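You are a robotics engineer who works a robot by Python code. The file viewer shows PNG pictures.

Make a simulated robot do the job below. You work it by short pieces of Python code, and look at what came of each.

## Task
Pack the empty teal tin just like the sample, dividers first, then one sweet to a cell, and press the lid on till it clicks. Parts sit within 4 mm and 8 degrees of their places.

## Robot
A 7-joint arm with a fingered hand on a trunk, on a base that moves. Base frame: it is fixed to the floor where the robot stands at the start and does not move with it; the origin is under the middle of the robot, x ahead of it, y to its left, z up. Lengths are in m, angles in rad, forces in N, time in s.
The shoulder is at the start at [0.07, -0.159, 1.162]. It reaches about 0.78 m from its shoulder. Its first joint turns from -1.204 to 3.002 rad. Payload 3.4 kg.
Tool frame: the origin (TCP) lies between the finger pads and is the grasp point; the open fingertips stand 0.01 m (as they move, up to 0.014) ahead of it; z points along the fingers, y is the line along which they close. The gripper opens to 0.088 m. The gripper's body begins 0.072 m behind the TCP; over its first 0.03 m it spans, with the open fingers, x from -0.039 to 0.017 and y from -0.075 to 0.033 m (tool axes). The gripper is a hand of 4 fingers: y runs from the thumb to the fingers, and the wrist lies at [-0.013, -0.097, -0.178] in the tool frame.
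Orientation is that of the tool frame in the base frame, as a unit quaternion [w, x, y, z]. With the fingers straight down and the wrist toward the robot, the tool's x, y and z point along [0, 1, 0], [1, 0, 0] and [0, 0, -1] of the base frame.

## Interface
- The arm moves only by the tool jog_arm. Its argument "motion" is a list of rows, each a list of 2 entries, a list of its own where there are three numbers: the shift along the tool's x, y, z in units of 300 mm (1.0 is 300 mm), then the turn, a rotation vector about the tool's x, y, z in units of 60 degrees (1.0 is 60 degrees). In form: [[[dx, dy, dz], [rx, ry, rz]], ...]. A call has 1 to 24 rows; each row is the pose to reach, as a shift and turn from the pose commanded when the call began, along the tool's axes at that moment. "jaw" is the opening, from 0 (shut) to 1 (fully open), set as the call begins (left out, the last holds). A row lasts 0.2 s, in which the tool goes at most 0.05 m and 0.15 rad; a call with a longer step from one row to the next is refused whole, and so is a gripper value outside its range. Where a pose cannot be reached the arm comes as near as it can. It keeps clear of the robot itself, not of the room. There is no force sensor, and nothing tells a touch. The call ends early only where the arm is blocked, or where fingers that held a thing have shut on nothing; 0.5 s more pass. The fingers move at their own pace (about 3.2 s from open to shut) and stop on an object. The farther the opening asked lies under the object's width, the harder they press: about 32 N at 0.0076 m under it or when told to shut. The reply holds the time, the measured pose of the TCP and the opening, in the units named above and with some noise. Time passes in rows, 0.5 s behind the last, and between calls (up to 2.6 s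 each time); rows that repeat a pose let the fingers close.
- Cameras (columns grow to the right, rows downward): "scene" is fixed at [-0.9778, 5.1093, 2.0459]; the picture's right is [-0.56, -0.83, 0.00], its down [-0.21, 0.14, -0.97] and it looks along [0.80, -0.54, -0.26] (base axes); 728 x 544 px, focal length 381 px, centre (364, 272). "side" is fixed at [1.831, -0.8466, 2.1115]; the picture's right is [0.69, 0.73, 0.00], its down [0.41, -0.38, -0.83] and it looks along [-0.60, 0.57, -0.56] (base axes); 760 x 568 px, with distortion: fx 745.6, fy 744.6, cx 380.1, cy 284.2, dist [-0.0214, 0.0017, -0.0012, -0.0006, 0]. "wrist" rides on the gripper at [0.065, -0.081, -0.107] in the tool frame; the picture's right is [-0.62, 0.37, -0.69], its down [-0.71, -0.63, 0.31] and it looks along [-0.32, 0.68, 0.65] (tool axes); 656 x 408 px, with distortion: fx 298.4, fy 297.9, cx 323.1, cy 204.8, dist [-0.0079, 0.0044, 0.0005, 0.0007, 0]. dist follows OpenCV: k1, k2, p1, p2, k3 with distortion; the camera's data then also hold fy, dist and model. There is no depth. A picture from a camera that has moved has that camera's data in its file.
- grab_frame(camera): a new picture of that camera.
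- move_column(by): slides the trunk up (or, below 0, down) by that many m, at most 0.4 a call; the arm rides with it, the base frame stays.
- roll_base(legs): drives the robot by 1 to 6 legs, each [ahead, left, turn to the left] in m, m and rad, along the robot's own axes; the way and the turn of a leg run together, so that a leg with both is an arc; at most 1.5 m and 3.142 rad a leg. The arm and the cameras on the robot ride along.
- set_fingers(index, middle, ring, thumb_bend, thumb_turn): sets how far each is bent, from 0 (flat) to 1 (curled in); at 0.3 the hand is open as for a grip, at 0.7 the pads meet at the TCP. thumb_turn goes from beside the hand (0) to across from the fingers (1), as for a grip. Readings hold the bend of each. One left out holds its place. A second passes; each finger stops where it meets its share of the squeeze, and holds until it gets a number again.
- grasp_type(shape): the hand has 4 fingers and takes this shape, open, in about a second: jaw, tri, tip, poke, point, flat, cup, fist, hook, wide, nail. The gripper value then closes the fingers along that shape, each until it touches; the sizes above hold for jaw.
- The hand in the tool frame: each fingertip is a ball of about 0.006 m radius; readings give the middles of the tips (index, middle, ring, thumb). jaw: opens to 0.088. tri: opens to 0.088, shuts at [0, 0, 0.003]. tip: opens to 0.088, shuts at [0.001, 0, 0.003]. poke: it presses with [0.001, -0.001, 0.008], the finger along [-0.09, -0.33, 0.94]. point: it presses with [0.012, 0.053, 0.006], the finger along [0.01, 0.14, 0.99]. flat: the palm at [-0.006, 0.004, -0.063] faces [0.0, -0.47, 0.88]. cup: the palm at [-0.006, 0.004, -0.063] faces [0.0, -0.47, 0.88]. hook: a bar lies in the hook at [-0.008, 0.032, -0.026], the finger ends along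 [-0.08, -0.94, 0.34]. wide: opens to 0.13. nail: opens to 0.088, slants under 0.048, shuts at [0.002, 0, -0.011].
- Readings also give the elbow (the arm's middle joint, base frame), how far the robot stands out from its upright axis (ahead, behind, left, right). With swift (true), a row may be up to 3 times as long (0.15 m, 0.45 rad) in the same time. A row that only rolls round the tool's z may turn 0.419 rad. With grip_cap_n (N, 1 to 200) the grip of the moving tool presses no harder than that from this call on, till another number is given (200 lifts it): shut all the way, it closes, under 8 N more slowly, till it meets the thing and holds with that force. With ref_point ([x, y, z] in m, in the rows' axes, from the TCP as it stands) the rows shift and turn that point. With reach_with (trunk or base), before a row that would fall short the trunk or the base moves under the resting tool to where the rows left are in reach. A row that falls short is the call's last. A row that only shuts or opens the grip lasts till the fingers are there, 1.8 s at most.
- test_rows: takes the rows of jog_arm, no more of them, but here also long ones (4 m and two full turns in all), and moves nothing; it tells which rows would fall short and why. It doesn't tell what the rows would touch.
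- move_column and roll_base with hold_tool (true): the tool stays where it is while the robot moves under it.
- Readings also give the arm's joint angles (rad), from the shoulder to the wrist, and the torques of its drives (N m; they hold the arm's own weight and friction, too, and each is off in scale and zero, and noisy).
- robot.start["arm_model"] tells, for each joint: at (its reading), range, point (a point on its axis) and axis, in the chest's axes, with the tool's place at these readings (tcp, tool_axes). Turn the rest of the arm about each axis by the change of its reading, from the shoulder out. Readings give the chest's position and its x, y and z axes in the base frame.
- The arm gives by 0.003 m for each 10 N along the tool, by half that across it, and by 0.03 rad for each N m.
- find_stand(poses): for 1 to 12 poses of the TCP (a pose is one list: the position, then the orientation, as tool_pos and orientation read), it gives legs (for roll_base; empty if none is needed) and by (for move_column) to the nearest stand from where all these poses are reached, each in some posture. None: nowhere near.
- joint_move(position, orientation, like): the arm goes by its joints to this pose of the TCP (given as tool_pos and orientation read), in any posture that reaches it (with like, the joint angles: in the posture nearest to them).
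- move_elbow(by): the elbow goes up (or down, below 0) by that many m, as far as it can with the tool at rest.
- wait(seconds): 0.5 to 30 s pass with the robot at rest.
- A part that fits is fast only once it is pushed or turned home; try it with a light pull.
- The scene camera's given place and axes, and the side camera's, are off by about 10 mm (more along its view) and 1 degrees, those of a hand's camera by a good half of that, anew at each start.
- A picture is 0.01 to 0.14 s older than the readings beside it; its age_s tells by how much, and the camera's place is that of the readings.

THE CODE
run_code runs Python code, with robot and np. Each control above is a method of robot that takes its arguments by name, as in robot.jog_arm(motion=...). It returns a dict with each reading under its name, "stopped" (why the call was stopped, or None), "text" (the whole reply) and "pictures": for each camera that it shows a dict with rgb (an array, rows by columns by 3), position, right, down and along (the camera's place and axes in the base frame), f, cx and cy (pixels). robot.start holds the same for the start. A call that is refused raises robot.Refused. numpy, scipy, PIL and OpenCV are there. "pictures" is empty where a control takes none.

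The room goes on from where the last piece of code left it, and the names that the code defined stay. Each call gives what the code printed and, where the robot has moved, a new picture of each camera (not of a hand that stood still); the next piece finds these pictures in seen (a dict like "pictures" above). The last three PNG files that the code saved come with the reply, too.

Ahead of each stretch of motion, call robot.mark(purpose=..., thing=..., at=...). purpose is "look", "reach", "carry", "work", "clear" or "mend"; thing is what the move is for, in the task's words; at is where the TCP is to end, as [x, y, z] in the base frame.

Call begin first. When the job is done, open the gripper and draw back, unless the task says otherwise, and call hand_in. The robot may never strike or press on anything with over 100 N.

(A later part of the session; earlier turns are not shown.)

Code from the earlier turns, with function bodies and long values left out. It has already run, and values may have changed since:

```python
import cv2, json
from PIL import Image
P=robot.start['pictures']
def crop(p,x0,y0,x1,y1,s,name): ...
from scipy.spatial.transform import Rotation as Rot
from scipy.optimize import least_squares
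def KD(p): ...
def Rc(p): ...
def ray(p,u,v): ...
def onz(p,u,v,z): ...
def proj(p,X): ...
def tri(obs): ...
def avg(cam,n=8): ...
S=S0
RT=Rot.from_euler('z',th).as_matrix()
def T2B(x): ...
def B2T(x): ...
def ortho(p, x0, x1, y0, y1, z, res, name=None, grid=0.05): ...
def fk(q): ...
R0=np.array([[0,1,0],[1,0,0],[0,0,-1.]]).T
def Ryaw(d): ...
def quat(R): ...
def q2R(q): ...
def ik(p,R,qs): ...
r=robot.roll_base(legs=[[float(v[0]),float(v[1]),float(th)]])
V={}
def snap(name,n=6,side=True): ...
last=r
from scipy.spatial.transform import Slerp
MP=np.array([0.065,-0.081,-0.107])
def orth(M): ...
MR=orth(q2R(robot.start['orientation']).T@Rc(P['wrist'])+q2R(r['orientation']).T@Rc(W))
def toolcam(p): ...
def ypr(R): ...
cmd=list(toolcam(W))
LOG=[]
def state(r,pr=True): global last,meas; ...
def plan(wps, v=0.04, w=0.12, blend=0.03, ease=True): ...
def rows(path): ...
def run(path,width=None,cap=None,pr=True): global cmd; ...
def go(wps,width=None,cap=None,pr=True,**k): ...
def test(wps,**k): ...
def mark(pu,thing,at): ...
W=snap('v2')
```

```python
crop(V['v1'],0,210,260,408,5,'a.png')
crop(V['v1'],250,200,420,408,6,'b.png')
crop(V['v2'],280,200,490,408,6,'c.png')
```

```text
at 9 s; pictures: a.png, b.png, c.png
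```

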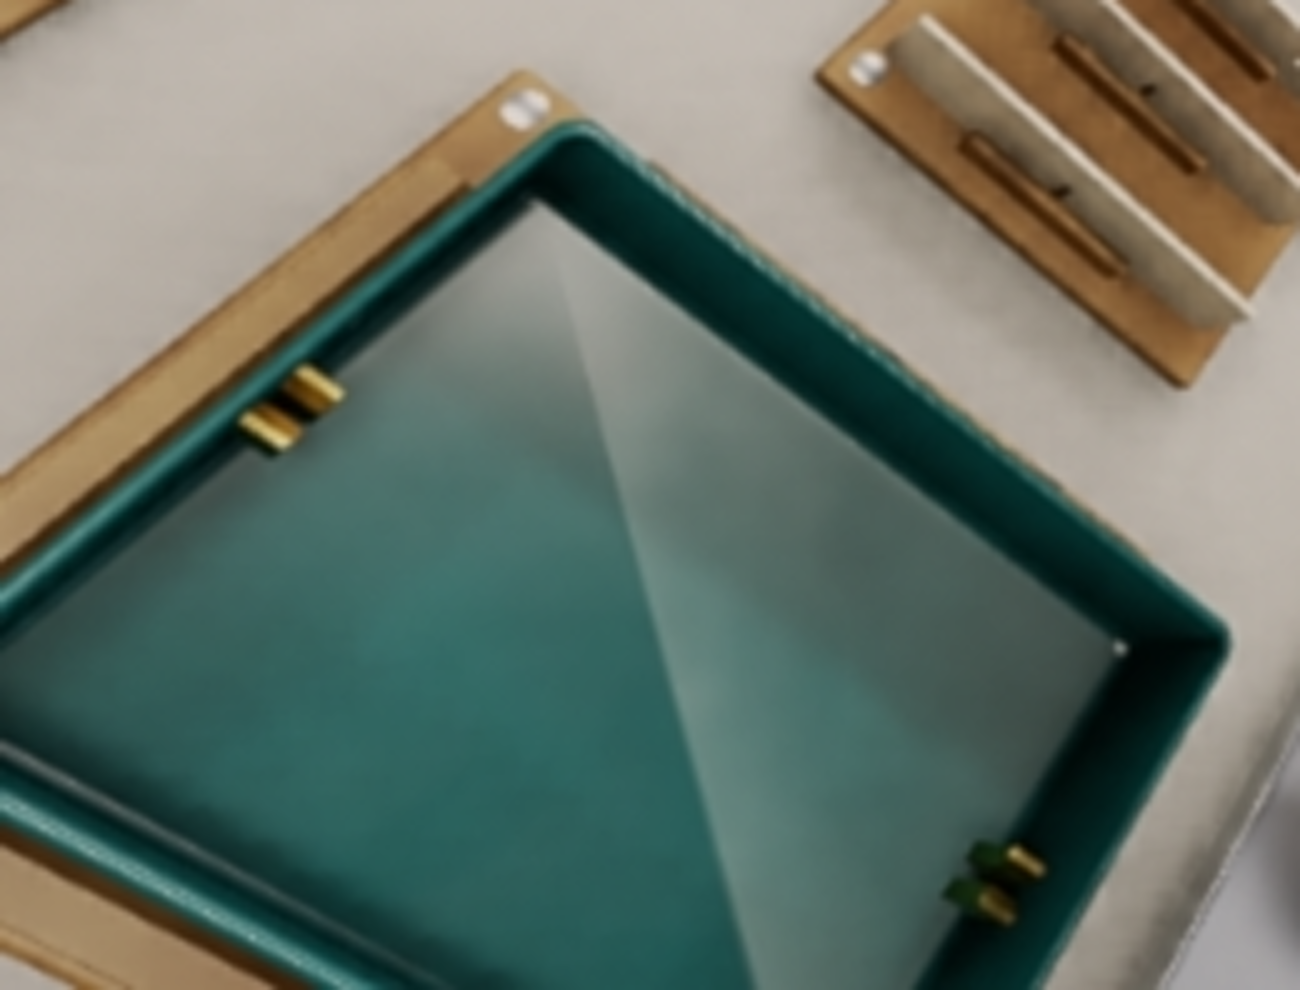

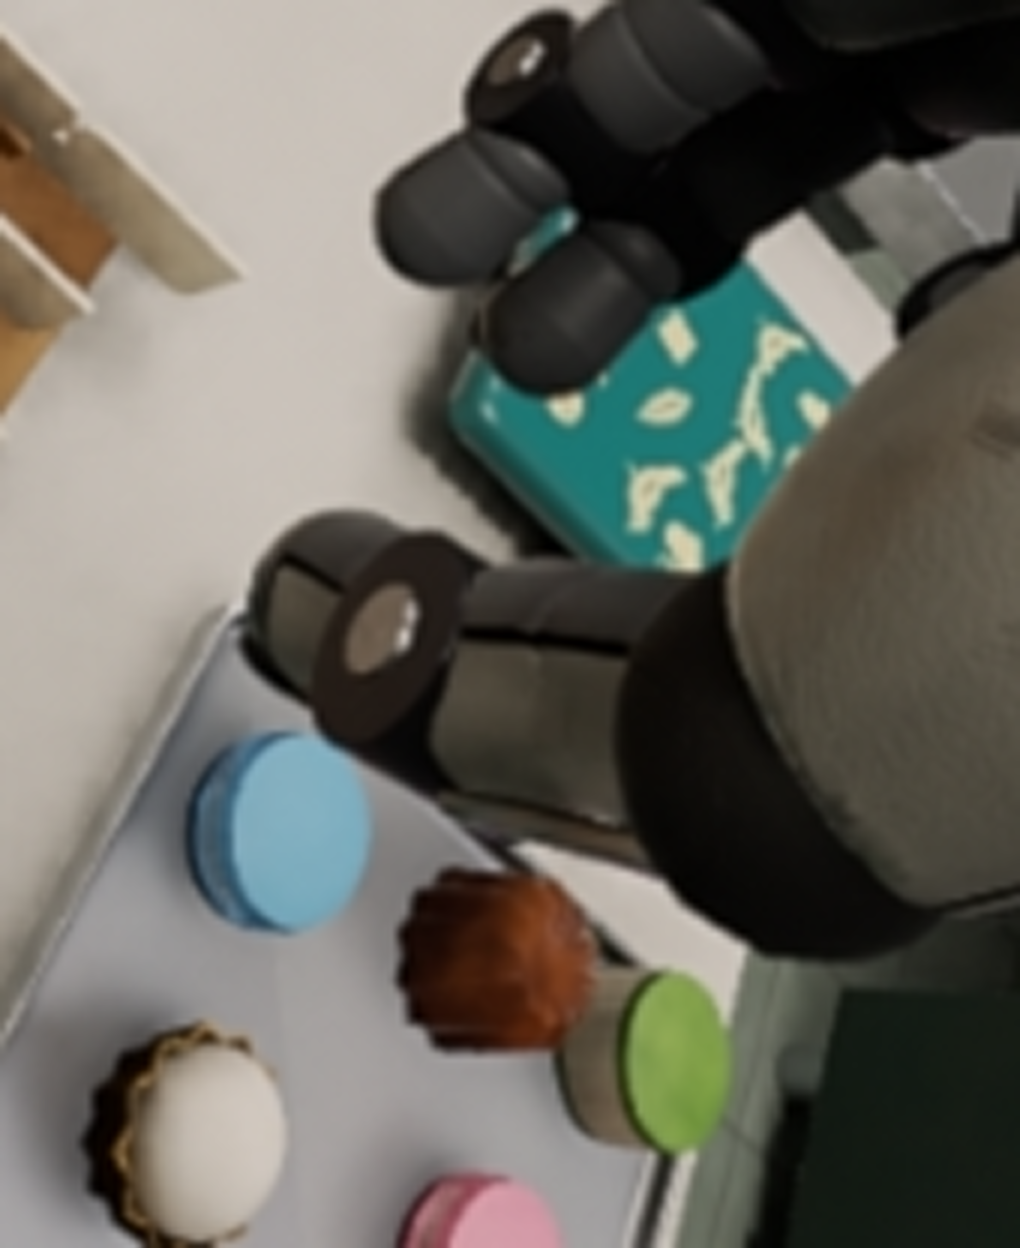

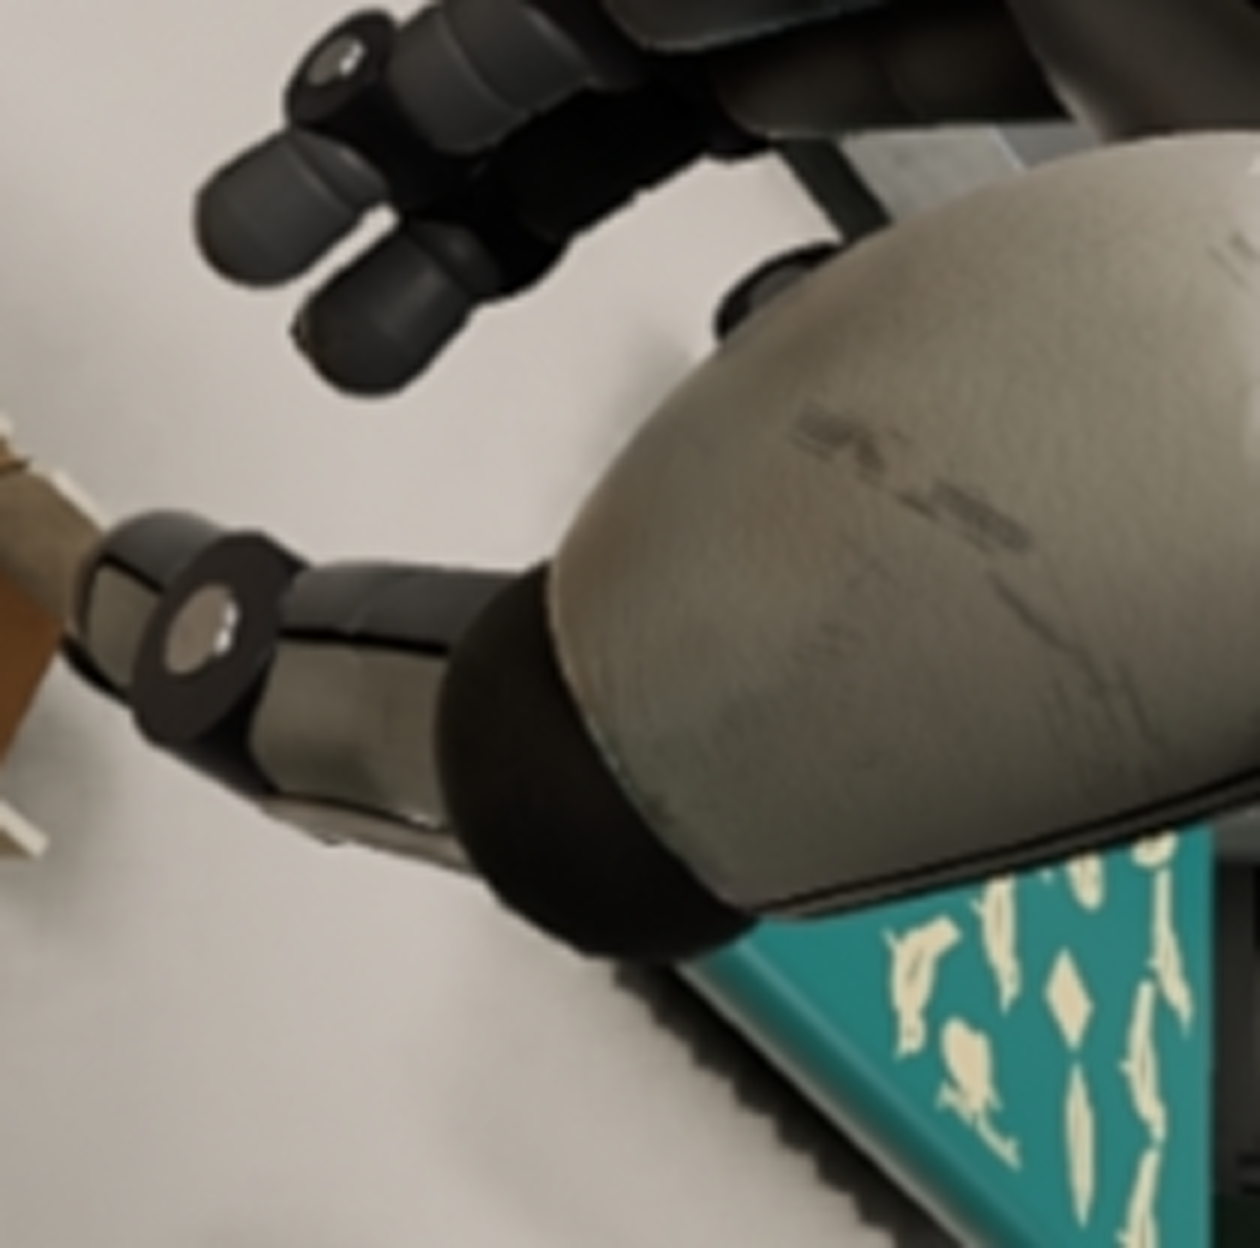

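```python
OBS={}
def add(view,x0,y0,s,**pts):
    for k,(a,b) in pts.items(): OBS.setdefault(k,{})[view]=(x0+a/s,y0+b/s)
add('v1',150,140,7,LL=(394,147),LR=(987,741),aL=(382,378),aR=(808,783),bL=(241,515),bR=(705,931),scr=(166,586),n1=(575,380),n2=(772,577),rkR=(611,1031))
add('v2',50,150,5,LL=(587,72),aL=(555,429),aR=(1186,958),bL=(286,693),bR=(1049,1242),scr=(196,779),n1=(860,396),n2=(1127,642))
add('v0',0,30,5,LR=(439,632),aR=(226,620),bR=(78,692),n1=(73,336),n2=(261,498),rkR=(42,778),smp=(112,92),leaf=(948,811),sq1=(981,764),sq2=(1062,933),leaf2=(1039,989),blue=(406,1065))
add('v0',0,0,3,green=(505,879))
add('v1',0,0,3,smp=(659,409))
add('v2',0,0,3,smp=(604,363))
add('v1',250,200,6,leaf=(665,407),sq1=(677,337),blue=(299,832),green=(679,1061))
add('v2',280,200,6,sq2=(1070,998),leaf2=(1079,1140))
add('S',365,255,10,LL=(1178,455),LR=(876,708),aL=(1020,455),aR=(822,622),bL=(917,410),rkR=(665,645))
add('S',300,250,6,blue=(646,494),green=(504,642),leaf=(884,635),sq1=(933,651),sq2=(805,699),leaf2=(754,687))
TIPS=[([0.0068,0.0167,0.0027],(323.7,236.7)),([-0.007,0.0167,0.0032],(341.3,255.0))]
def pcam(C,p):
    K,D=KD(p); x=C[:,0]/C[:,2]; y=C[:,1]/C[:,2]; r2=x*x+y*y; k=1+D[0]*r2+D[1]*r2*r2
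    return np.stack([K[0,0]*(x*k+2*D[2]*x*y+D[3]*(r2+2*x*x))+K[0,2],K[1,1]*(y*k+D[2]*(r2+2*y*y)+2*D[3]*x*y)+K[1,2]],1)
rv=lambda v:Rot.from_rotvec(v).as_matrix()
V['v0']['cmd']=(LOG[0][2],LOG[0][3]);V['v1']['cmd']=(LOG[1][2],LOG[1][3]);V['v2']['cmd']=(LOG[2][2],LOG[2][3])
_snap=snap
def snap(name,**k):
    p=_snap(name,**k); p['cmd']=(cmd[0].copy(),cmd[1].copy()); return p
FREE=[0,1,2]
def cmdoff():
    return np.mean([ (toolcam(LOG[i][1])[0]+B2T(LOG[i][0]['tool_pos']))/2-LOG[i][2] for i in FREE],0)
def prior(p):
    a,R=toolcam(p); b=B2T(p['r']['tool_pos']); R2=RT.T@q2R(p['r']['orientation'])
    pos=(a+b)/2 if p.get('contact') else (a+b)/4+(p['cmd'][0]+cmdoff())/2
    return pos,orth(R+R2)
CAL={}
def BA(pr=True):
    names=[k for k in OBS if len(OBS[k])>1]; views=sorted({v for k in names for v in OBS[k]}-{'S'})
    pri={v:prior(V[v]) for v in views}; Sp=B2T(S['position']); SR=RT.T@orth(Rc(S))
    X0=[B2T(tri([(S if v=='S' else V[v],*uv) for v,uv in OBS[k].items()])[0]) for k in names]
    nv=len(views); idx={v:([i for i,k in enumerate(names) if v in OBS[k]]) for v in views+['S']}
    uv={v:np.array([OBS[names[i]][v] for i in idx[v]]) for v in idx}
    def un(x):
        mp=MP+x[:3]*.004; mr=rv(x[3:6]*.008)@MR; cams={'S':(Sp+x[6:9]*.015,rv(x[9:12]*.015)@SR)}; tools={}
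        for i,v in enumerate(views):
            d=x[12+6*i:18+6*i]; t=pri[v][0]+d[:3]*.0006; R=rv(d[3:]*.0015)@pri[v][1]; cams[v]=(t+R@mp,R@mr); tools[v]=(t,R)
        return mp,mr,cams,tools,x[12+6*nv:].reshape(-1,3)*.001
    def f(x):
        mp,mr,cams,tools,X=un(x); e=[x[:12+6*nv]]
        for v in idx: e.append(((pcam((X[idx[v]]-cams[v][0])@cams[v][1],S if v=='S' else W)-uv[v])/.35).ravel())
        e.append(((pcam((np.array([t[0] for t in TIPS])-mp)@mr,W)-np.array([t[1] for t in TIPS]))/.7).ravel())
        return np.concatenate(e)
    s=least_squares(f,np.r_[np.zeros(12+6*nv),np.ravel(X0)*1000],loss='soft_l1',f_scale=2)
    mp,mr,cams,tools,X=un(s.x); sd=np.sqrt(np.diag(np.linalg.inv(s.jac.T@s.jac)))
    CAL.update(mp=mp,mr=mr,cams=cams,tools=tools,X=dict(zip(names,X)))
    if pr:
        print('mount mm',s.x[:3]*4,'+-',sd[:3]*4,'deg',np.degrees(s.x[3:6]*.008),'+-',np.degrees(sd[3:6]*.008)); print('side',s.x[6:12].round(1),'views',s.x[12:12+6*nv].reshape(-1,6).round(1))
        for i,k in enumerate(names):
            print(k,X[i],sd[12+6*nv+3*i:][:3].round(1),{v:round(float(np.linalg.norm(pcam((X[i:i+1]-cams[v][0])@cams[v][1],S if v=='S' else W)[0]-u)),1) for v,u in OBS[k].items()})
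        print('tips',(s.fun[-2*len(TIPS):]*.7).round(1))
BA()
crop(V['v0'],240,160,440,408,5,'a.png')
```

```text
mount mm [3.2899 2.8884 4.9109] +- [1.7346 2.4194 2.6844] deg [-0.1634  0.307  -0.0163] +- [0.2033 0.1591 0.2089]
side [ 1.1 -0.5  0.8  0.4  0.4  0. ] views [[-0.1 -0.2  0.1 -0.1  0.1 -0. ]
 [ 0.8  0.1 -0.8  0.1  0.   0.4]
 [-0.7  0.1  0.6  0.1 -0.2 -0.4]]
LL [0.2941 0.4381 0.8953] [2.7 1.9 3.2] {'v1': 0.4, 'v2': 0.2, 'S': 0.4}
LR [0.2926 0.2752 0.8987] [2.6 2.  2.9] {'v1': 0.3, 'v0': 0.4, 'S': 0.3}
aL [0.2579 0.4098 0.8954] [2.6 1.9 3.1] {'v1': 0.0, 'v2': 0.1, 'S': 0.3}
aR [0.2575 0.3027 0.8978] [2.5 1.9 2.8] {'v1': 0.2, 'v2': 0.2, 'v0': 0.2, 'S': 0.1}
bL [0.2215 0.4094 0.8958] [2.5 1.9 3.1] {'v1': 0.1, 'v2': 0.1, 'S': 0.2}
bR [0.2214 0.3029 0.8977] [2.5 1.9 2.8] {'v1': 0.2, 'v2': 0.0, 'v0': 0.2}
scr [0.215  0.408  0.8715] [2.5 1.9 3.3] {'v1': 0.2, 'v2': 0.1}
n1 [0.2916 0.3845 0.8876] [2.6 1.9 3. ] {'v1': 0.1, 'v2': 0.0, 'v0': 0.1}
n2 [0.2921 0.3297 0.8873] [2.6 1.9 2.9] {'v1': 0.1, 'v2': 0.0, 'v0': 0.0}
rkR [0.2083 0.2973 0.8708] [2.6 2.  2.9] {'v1': 0.3, 'v0': 0.1, 'S': 0.5}
smp [0.3615 0.4523 0.8678] [2.8 2.  3.2] {'v0': 0.1, 'v1': 0.6, 'v2': 0.3}
leaf [0.3573 0.1466 0.9085] [2.7 2.  2.9] {'v0': 0.1, 'v1': 0.2, 'S': 0.1}
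sq1 [0.3797 0.1511 0.908 ] [2.7 2.  2.9] {'v0': 0.1, 'v1': 0.0, 'S': 0.1}
sq2 [0.3541 0.0913 0.9085] [2.8 2.  2.8] {'v0': 0.1, 'v2': 0.1, 'S': 0.2}
leaf2 [0.3327 0.0841 0.9081] [2.8 2.  2.8] {'v0': 0.2, 'v2': 0.2, 'S': 0.3}
blue [0.2028 0.1887 0.8894] [2.6 2.  2.9] {'v0': 0.1, 'v1': 0.1, 'S': 0.2}
green [0.2196 0.0585 0.8959] [2.8 2.1 2.9] {'v0': 0.2, 'v1': 0.2, 'S': 0.2}
tips [ 1.   0.2 -1.1 -0.3]
at 9 s; pictures: a.png
```

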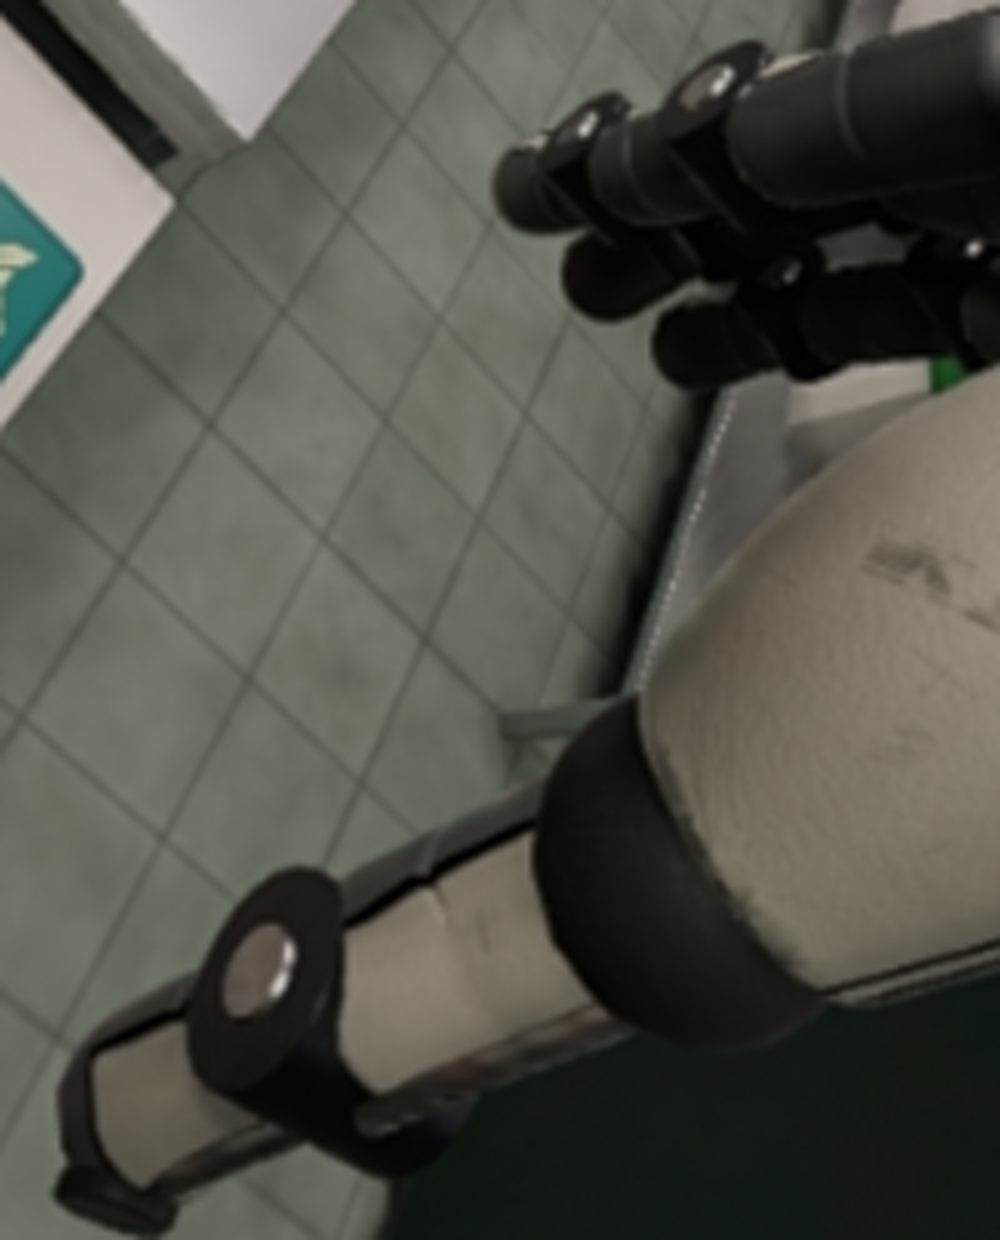

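```python
TIPS+=[([0.0058,0.0488,0.0021],(348,197.6)),([-0.0088,0.0494,0.0029],(362,214.8)),([-0.0231,0.0497,-0.0003],(379.6,228.8)),([0.0002,-0.0497,0.0009],(269,384.5))]
BA()
def ptool(X): return pcam((np.atleast_2d(X)-CAL['mp'])@CAL['mr'],W)
def camof(v):
    if v in CAL['cams']: return CAL['cams'][v]
    t,R=prior(V[v]); return t+R@CAL['mp'],R@CAL['mr']
def cp(v,rgb=None):
    c,R=camof(v); p=dict(S if v=='S' else V[v]); p['position']=T2B(c); R=RT@R
    p['right'],p['down'],p['along']=R[:,0],R[:,1],R[:,2]
    if rgb is not None: p['rgb']=rgb
    return p
def drawtips(v,tips,x0,y0,x1,y1,s,name):
    im=cv2.resize(np.ascontiguousarray(V[v]['rgb'][y0:y1,x0:x1]),None,fx=s,fy=s,interpolation=cv2.INTER_CUBIC)
    im=(255*(im/255.)**0.6).astype(np.uint8)
    for i,t in enumerate(tips):
        d=np.array(t)-CAL['mp']; d/=np.linalg.norm(d); a=np.cross(d,[0,0,1]);a/=np.linalg.norm(a);b=np.cross(d,a)
        an=np.linspace(0,2*np.pi,40); uv=ptool(np.array(t)+(0.006 if i<3 else 0.0068)*(np.outer(np.cos(an),a)+np.outer(np.sin(an),b)))
        cv2.polylines(im,[((uv-[x0,y0])*s).astype(np.int32)],True,(255,0,0),1)
    Image.fromarray(im).save(name)
drawtips('v0',V['v0']['r']['fingertips'],240,160,440,408,5,'a.png')
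drawtips('v2',V['v2']['r']['fingertips'],270,190,420,340,7,'b.png')
```

```text
mount mm [0.1398 7.3334 9.7568] +- [0.5048 0.4841 0.6944] deg [-0.0668  0.2963 -0.0019] +- [0.2023 0.1574 0.1849]
side [ 1.3 -0.7  0.6  0.3  0.4  0. ] views [[ 0.1 -0.2  0.2 -0.1 -0.1 -0.1]
 [ 0.9  0.2 -0.7  0.1 -0.1  0.4]
 [-1.   0.1  0.5  0.  -0.2 -0.5]]
LL [0.2981 0.4348 0.8901] [1.3 0.8 1.8] {'v1': 0.4, 'v2': 0.2, 'S': 0.4}
LR [0.2965 0.272  0.8936] [1.2 0.9 1.3] {'v1': 0.3, 'v0': 0.4, 'S': 0.3}
aL [0.2619 0.4065 0.8903] [1.1 0.8 1.7] {'v1': 0.0, 'v2': 0.1, 'S': 0.3}
aR [0.2614 0.2994 0.8927] [1.1 0.9 1.1] {'v1': 0.2, 'v2': 0.2, 'v0': 0.2, 'S': 0.1}
bL [0.2254 0.4062 0.8907] [0.9 0.8 1.6] {'v1': 0.1, 'v2': 0.1, 'S': 0.2}
bR [0.2253 0.2997 0.8928] [1.  0.9 1.1] {'v1': 0.2, 'v2': 0.0, 'v0': 0.2}
scr [0.2189 0.4048 0.8665] [1.  0.8 2. ] {'v1': 0.2, 'v2': 0.1}
n1 [0.2955 0.3812 0.8825] [1.2 0.8 1.4] {'v1': 0.1, 'v2': 0.0, 'v0': 0.1}
n2 [0.296  0.3265 0.8822] [1.2 0.9 1.2] {'v1': 0.1, 'v2': 0.0, 'v0': 0.0}
rkR [0.2122 0.2941 0.8657] [1.2 1.  1.3] {'v1': 0.3, 'v0': 0.1, 'S': 0.5}
smp [0.3654 0.449  0.8625] [1.5 0.9 1.8] {'v0': 0.1, 'v1': 0.6, 'v2': 0.3}
leaf [0.3611 0.1434 0.9034] [1.5 1.1 1.3] {'v0': 0.1, 'v1': 0.2, 'S': 0.1}
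sq1 [0.3835 0.1479 0.9029] [1.6 1.1 1.3] {'v0': 0.0, 'v1': 0.0, 'S': 0.1}
sq2 [0.3579 0.0881 0.9034] [1.6 1.1 1.2] {'v0': 0.1, 'v2': 0.1, 'S': 0.2}
leaf2 [0.3365 0.0809 0.9031] [1.6 1.1 1.2] {'v0': 0.2, 'v2': 0.2, 'S': 0.3}
blue [0.2067 0.1855 0.8845] [1.3 1.  1.3] {'v0': 0.1, 'v1': 0.1, 'S': 0.2}
green [0.2234 0.0553 0.891 ] [1.6 1.2 1.4] {'v0': 0.2, 'v1': 0.2, 'S': 0.2}
tips [ 0.8 -0.5 -0.5 -0.1 -0.9 -0.5 -0.6  0.2  0.3  1.2  0.4  0.1]
at 9 s; pictures: a.png, b.png
```

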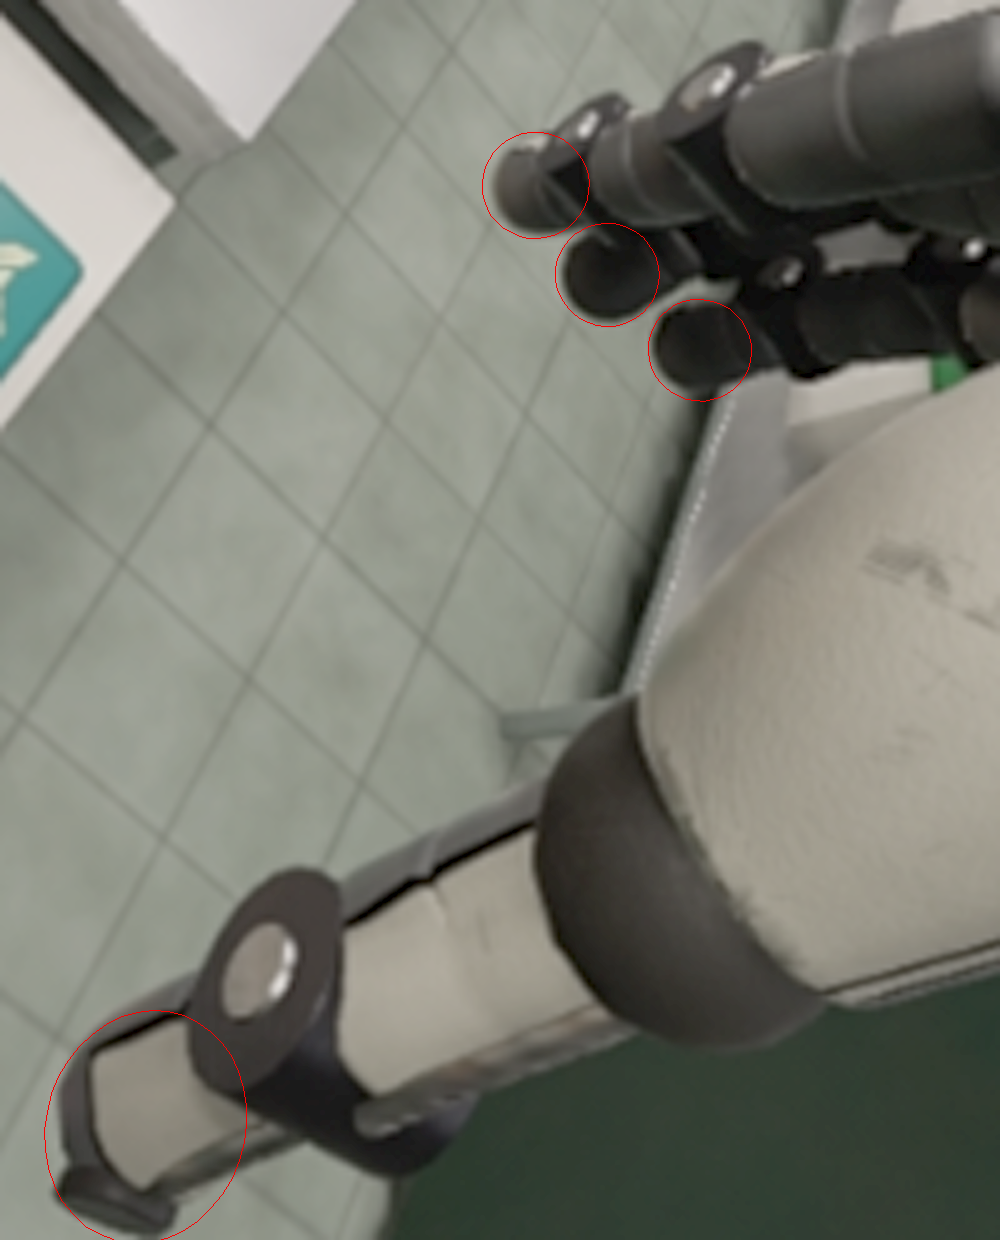

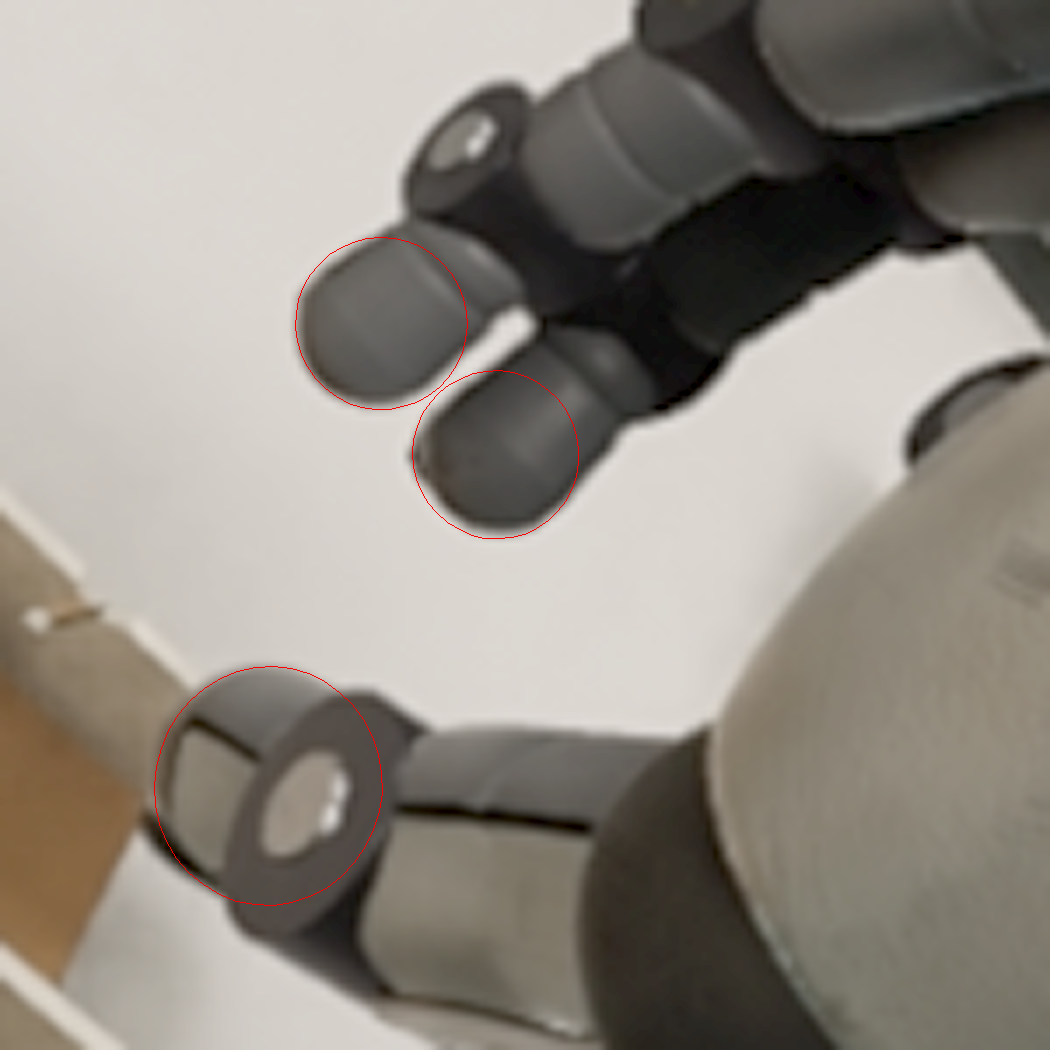

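```python
go([([0.2965,0.3542,0.915],Ryaw(0))],v=0.03)
FREE.append(len(LOG)-1)
W=snap('v3')
crop(W,60,150,420,408,4,'a.png')
crop(W['side'],420,270,510,345,12,'b.png')
```

```text
t 10.3 stopped None cmd [0.2965 0.3542 0.915 ] [0. 0. 0.] | cam [0.2964 0.3533 0.9138] [-0.04  0.08 -0.04] | read [0.2969 0.353  0.9126] w 0.0219
  tips [[0.0068, 0.0167, 0.0027], [-0.007, 0.0167, 0.0032], [-0.0209, -0.0065, -0.0472], [-0.0002, -0.0163, 0.0014]] bend [0.62, 0.61, 0.95, 0.6, 1.0]
  q [1.826, 0.269, 0.922, 1.319, 1.286, 0.787, -1.834] tau [12.67, -0.06, 4.54, -2.77, -0.35, -0.21, 0.07] trunk [-0.785, 0.055]
at 10 s; pictures: scene, wrist, side, a.png, b.png
```

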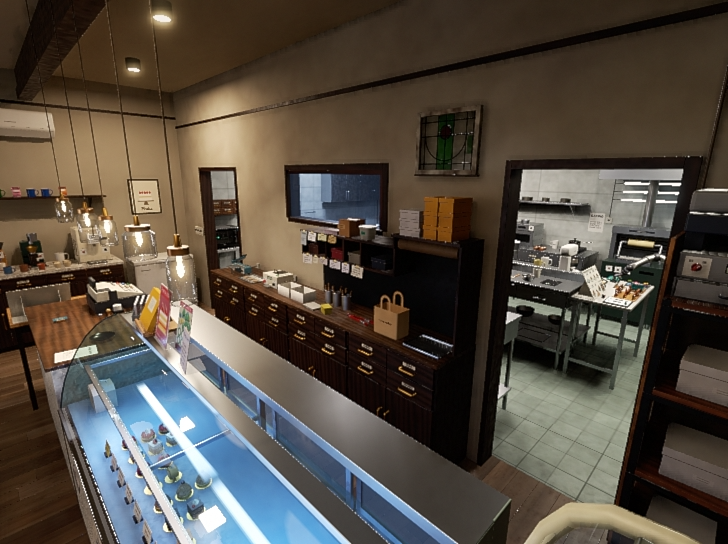

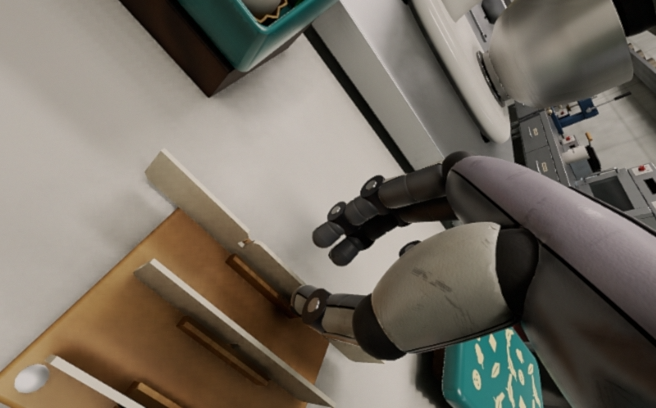

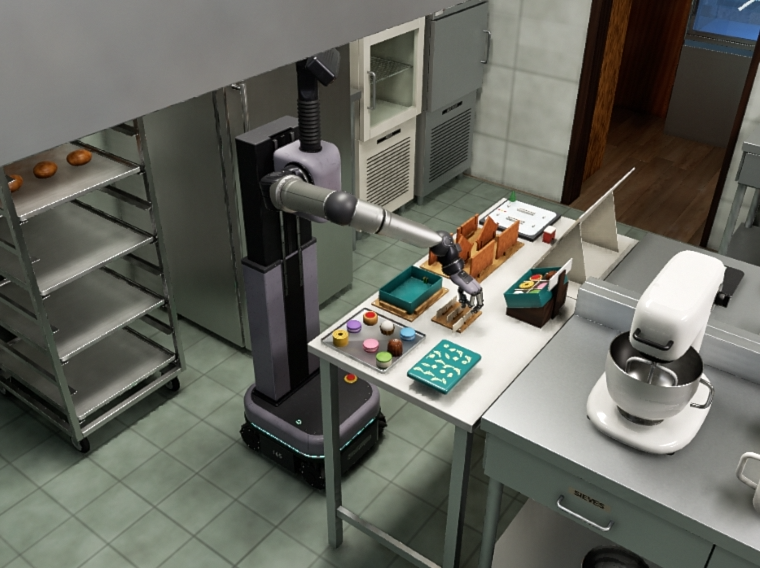

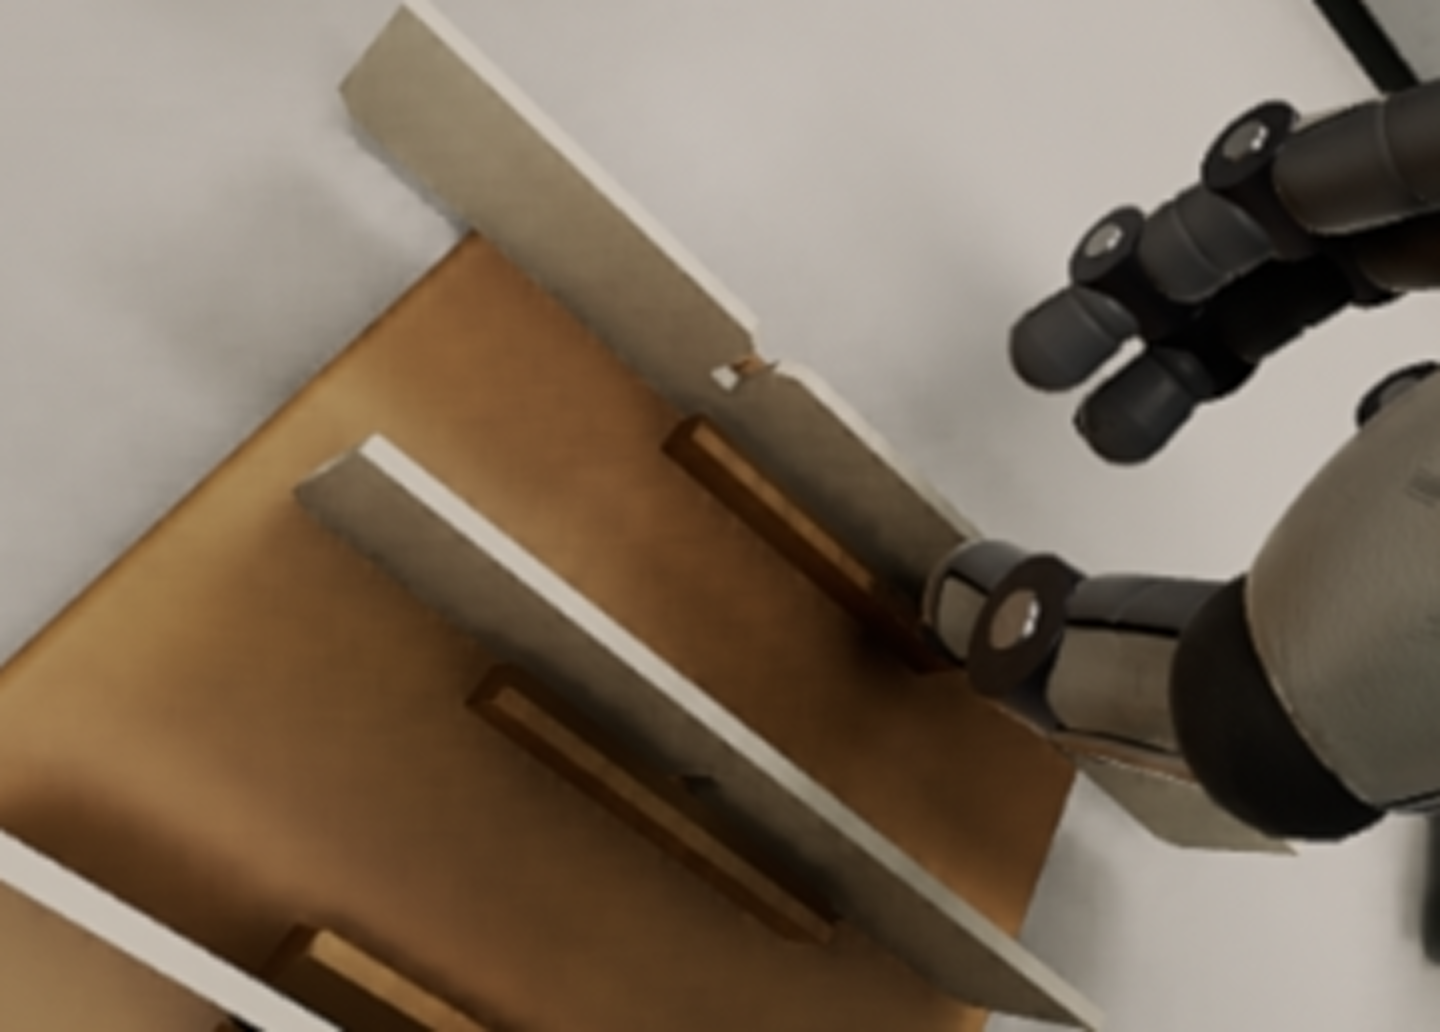

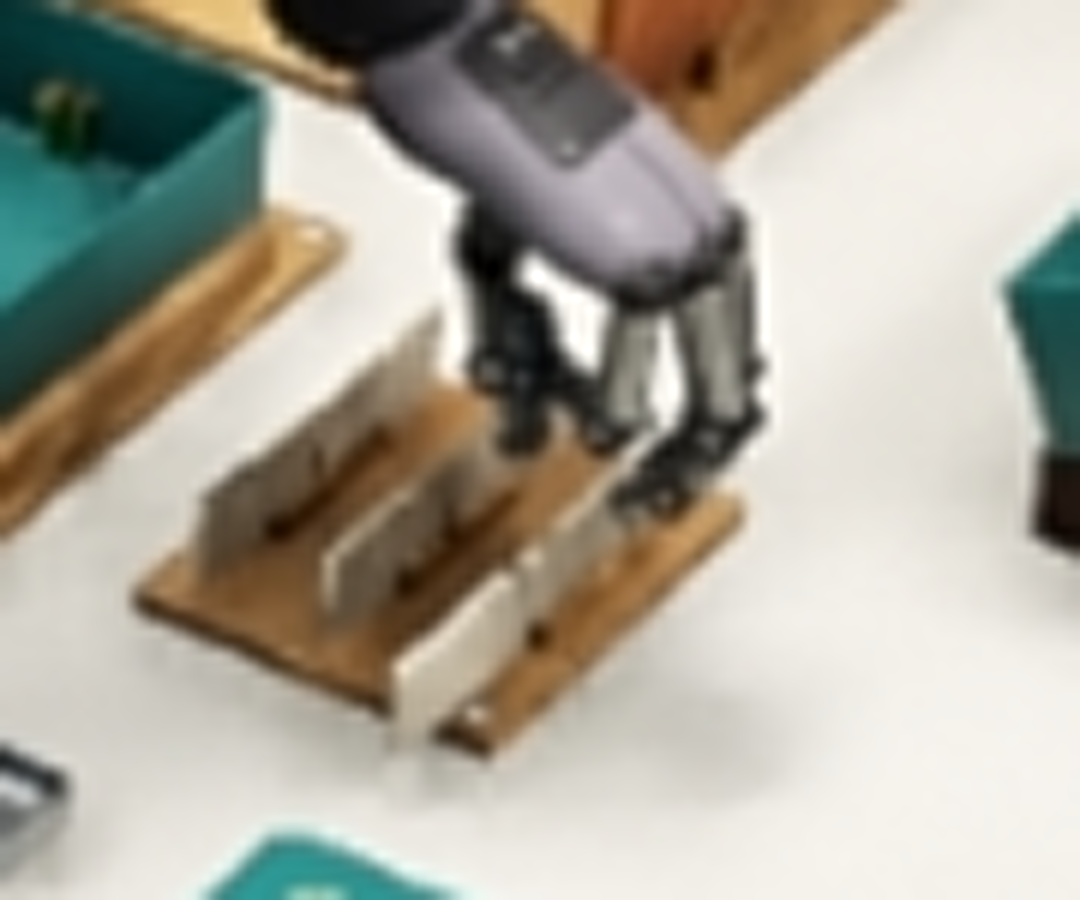

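```python
add('v3',60,150,4,LL=(410,0),aL=(368,442),n1=(726,378))
add('v3',0,0,1,smp=(209.3,97.5),scr=(31.5,378.8),bL=(50.5,359))
add('v3',60,150,4,LLb=(339,90),rl=(663,447),rl2=(466,701)); add('v2',50,150,5,LLb=(524,148),rl=(809,461),rl2=(636,663)); add('v1',150,140,7,LLb=(335,201),rl=(535,433),rl2=(422,559))
add('v1',0,210,5,tscr=(524,108),tfl=(538,199),c1=(319,384),c2=(266,434)); add('S',365,255,10,tscr=(810,346),c1=(620,234),c2=(590,226))
LEVEL=[['LL','LR','aL','aR','bL','bR'],['n1','n2'],['leaf','sq1','sq2','leaf2']]
import inspect
def BA(pr=True,show=None):
    names=[k for k in OBS if len(OBS[k])>1]; views=sorted({v for k in names for v in OBS[k]}-{'S'})
    pri={v:prior(V[v]) for v in views}; Sp=B2T(S['position']); SR=RT.T@orth(Rc(S))
    X0=[B2T(tri([(S if v=='S' else V[v],*uv) for v,uv in OBS[k].items()])[0]) for k in names]
    nv=len(views); idx={v:([i for i,k in enumerate(names) if v in OBS[k]]) for v in views+['S']}
    uv={v:np.array([OBS[names[i]][v] for i in idx[v]]) for v in idx}
    lv=[[names.index(k) for k in g] for g in LEVEL]
    def un(x):
        mp=MP+x[:3]*.005; mr=rv(x[3:6]*.008)@MR; cams={'S':(Sp+x[6:9]*.015,rv(x[9:12]*.015)@SR)}; tools={}
        for i,v in enumerate(views):
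            d=x[12+6*i:18+6*i]; t=pri[v][0]+d[:3]*.0006; R=rv(d[3:]*.0015)@pri[v][1]; cams[v]=(t+R@mp,R@mr); tools[v]=(t,R)
        return mp,mr,cams,tools,x[12+6*nv:].reshape(-1,3)*.001
    def f(x):
        mp,mr,cams,tools,X=un(x); e=[x[:12+6*nv]]
        for v in idx: e.append(((pcam((X[idx[v]]-cams[v][0])@cams[v][1],S if v=='S' else W)-uv[v])/.35).ravel())
        for g in lv: e.append((X[g,2]-X[g,2].mean())/.0003)
        e.append(((pcam((np.array([t[0] for t in TIPS])-mp)@mr,W)-np.array([t[1] for t in TIPS]))/1.2).ravel())
        return np.concatenate(e)
    s=least_squares(f,np.r_[np.zeros(12+6*nv),np.ravel(X0)*1000],loss='soft_l1',f_scale=2)
    mp,mr,cams,tools,X=un(s.x); sd=np.sqrt(np.diag(np.linalg.inv(s.jac.T@s.jac)))
    CAL.update(mp=mp,mr=mr,cams=cams,tools=tools,X=dict(zip(names,X)))
    if pr:
        print('mount mm',s.x[:3]*5,'+-',sd[:3]*5,'deg',np.degrees(s.x[3:6]*.008),'+-',np.degrees(sd[3:6]*.008)); print('side',s.x[6:12].round(1))
        for i,v in enumerate(views): print(v,s.x[12+6*i:18+6*i].round(1),'tool-cmd mm',((tools[v][0]-V[v]['cmd'][0])*1000).round(1),ypr(tools[v][1]).round(2))
        for i,k in enumerate(names):
            if show is None or k in show: print(k,X[i],sd[12+6*nv+3*i:][:3].round(1),{v:round(float(np.linalg.norm(pcam((X[i:i+1]-cams[v][0])@cams[v][1],S if v=='S' else W)[0]-u)),1) for v,u in OBS[k].items()})
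        print('tips',(s.fun[-2*len(TIPS):]*1.2).round(1))
BA()
print(cmdoff())
def pv(v,X):
    c,R=camof(v); return pcam((np.atleast_2d(X)-c)@R,S if v=='S' else W)
t,R=CAL['tools']['v3']; print((pv('S',t+np.array(last['fingertips'])@R.T)-[420,270])*12)
```

```text
mount mm [-0.1477  7.1642  9.5529] +- [0.6003 0.5718 0.8059] deg [-0.0917  0.4421 -0.0574] +- [0.1548 0.1394 0.1868]
side [ 1.3 -1.3 -0.1  0.9  0.3  0.2]
v0 [ 0.  -0.4 -0.1 -0.6  0.2 -0.4] tool-cmd mm [ 0.3 -1.4 -0.9] [0.05 0.06 0.49]
v1 [ 0.7  0.4 -0.6  0.4 -0.   0.1] tool-cmd mm [ 1.6 -0.7 -2. ] [-0.07  0.08 -0.1 ]
v2 [-1.2  1.2  0.6 -0.  -0.1 -0.7] tool-cmd mm [-0.6 -0.1 -0.6] [-0.16  0.19 -0.14]
v3 [ 0.2 -1.2  0.1  0.3 -0.2  1.2] tool-cmd mm [ 0.5 -1.8 -1.5] [-0.03  0.07 -0.01]
LL [0.2967 0.4356 0.8924] [0.9 0.8 1. ] {'v1': 0.2, 'v2': 0.3, 'S': 0.4, 'v3': 0.1}
LR [0.2967 0.2728 0.8926] [1.  0.9 1. ] {'v1': 0.4, 'v0': 0.3, 'S': 0.8}
aL [0.261  0.4074 0.8924] [0.8 0.7 1. ] {'v1': 0.3, 'v2': 0.4, 'S': 0.3, 'v3': 0.3}
aR [0.2613 0.3003 0.8926] [0.9 0.8 1. ] {'v1': 0.1, 'v2': 0.2, 'v0': 0.2, 'S': 0.2}
bL [0.2247 0.4077 0.8925] [0.7 0.8 1. ] {'v1': 0.5, 'v2': 1.4, 'S': 0.2, 'v3': 0.6}
bR [0.2252 0.3005 0.8925] [0.8 0.9 1. ] {'v1': 0.2, 'v2': 0.1, 'v0': 0.2}
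scr [0.2187 0.4056 0.8668] [0.7 0.8 1.3] {'v1': 0.3, 'v2': 0.2, 'v3': 0.2}
n1 [0.2955 0.3821 0.8825] [0.9 0.8 1.2] {'v1': 0.2, 'v2': 0.2, 'v0': 0.1, 'v3': 0.2}
n2 [0.2958 0.3274 0.8823] [0.9 0.8 1.1] {'v1': 0.1, 'v2': 0.1, 'v0': 0.1}
rkR [0.212  0.295  0.8657] [0.9 0.9 1.3] {'v1': 0.3, 'v0': 0.1, 'S': 0.5}
smp [0.3653 0.45   0.8623] [1.3 0.8 1.5] {'v0': 0.2, 'v1': 0.8, 'v2': 0.1, 'v3': 0.4}
leaf [0.3614 0.1442 0.9025] [1.3 1.  1.1] {'v0': 0.2, 'v1': 0.2, 'S': 0.2}
sq1 [0.3836 0.1487 0.9024] [1.3 1.  1.1] {'v0': 0.0, 'v1': 0.1, 'S': 0.0}
sq2 [0.3581 0.0886 0.9025] [1.4 1.1 1.1] {'v0': 0.1, 'v2': 0.1, 'S': 0.1}
leaf2 [0.3366 0.0816 0.9024] [1.4 1.1 1.1] {'v0': 0.2, 'v2': 0.2, 'S': 0.1}
blue [0.2067 0.1863 0.8838] [1.1 1.  1.2] {'v0': 0.1, 'v1': 0.1, 'S': 0.1}
green [0.2236 0.0557 0.8896] [1.4 1.1 1.4] {'v0': 0.3, 'v1': 0.3, 'S': 0.3}
LLb [0.2971 0.4357 0.8668] [1.7 0.8 3.1] {'v3': 0.3, 'v2': 0.4, 'v1': 0.2}
rl [0.2909 0.3788 0.8672] [1.4 0.9 2.5] {'v3': 0.1, 'v2': 0.1, 'v1': 0.1}
rl2 [0.2552 0.3783 0.8657] [0.9 0.8 1.7] {'v3': 0.2, 'v2': 0.2, 'v1': 0.3}
tscr [0.1644 0.4466 0.8695] [0.9 0.9 1.8] {'v1': 0.0, 'S': 0.0}
c1 [0.1042 0.4315 0.8938] [0.8 1.  2. ] {'v1': 0.0, 'S': 0.1}
c2 [0.0948 0.4309 0.8934] [0.8 1.  2.1] {'v1': 0.1, 'S': 0.2}
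tips [ 0.8 -0.5 -0.5 -0.1 -0.9 -0.4 -0.5  0.2  0.3  1.3  0.4 -0.2]
[ 0.0005 -0.0012 -0.0014]
[[656.2664 467.7232]
 [625.3815 496.544 ]
 [523.392  309.7323]
 [520.2263 427.5695]]
at 10 s; pictures: none, as the robot has not moved
```

```python
OFF=np.array([0.0005,-0.0013,-0.0014])
def A(x,y,z): return np.array([x,y,z])-OFF
def grip(width,cap=None,n=1,pr=True): return run([(cmd[0].copy(),cmd[1].copy())]*n,width=width,cap=cap,pr=pr)
go([(A(0.296,0.3543,0.8875),Ryaw(0))],v=0.015)
grip(0,cap=15)
W=snap('v4')
crop(W,130,100,490,408,4,'a.png')
crop(W['side'],420,270,510,345,12,'b.png')
```

```text
t 11.2 stopped None cmd [0.2955 0.3556 0.8889] [0. 0. 0.] | cam [0.2946 0.3561 0.8888] [-0.11  0.14 -0.17] | read [0.2959 0.3551 0.8867] w 0.0219
  tips [[0.0068, 0.0167, 0.0027], [-0.007, 0.0167, 0.0032], [-0.0209, -0.0065, -0.0472], [-0.0002, -0.0163, 0.0014]] bend [0.62, 0.61, 0.95, 0.6, 1.0]
  q [1.777, 0.246, 0.899, 1.295, 1.241, 0.757, -1.785] tau [12.73, -0.51, 4.25, -2.05, -0.34, -0.18, 0.07] trunk [-0.785, 0.055]
t 12.9 stopped None cmd [0.2955 0.3556 0.8889] [0. 0. 0.] | cam [0.2947 0.3561 0.8887] [-0.14  0.13 -0.11] | read [0.296  0.3551 0.8866] w 0.0001
  tips [[0.0081, 0.0035, 0.0027], [-0.0083, 0.0028, 0.003], [-0.021, -0.0061, -0.049], [-0.0005, -0.0057, 0.0022]] bend [0.71, 0.71, 0.97, 0.68, 1.0]
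  q [1.778, 0.246, 0.899, 1.295, 1.239, 0.757, -1.785] tau [12.95, -0.1, 4.56, -2.14, -0.22, -0.11, 0.07] trunk [-0.785, 0.055]
at 13 s; pictures: scene, wrist, side, a.png, b.png
```

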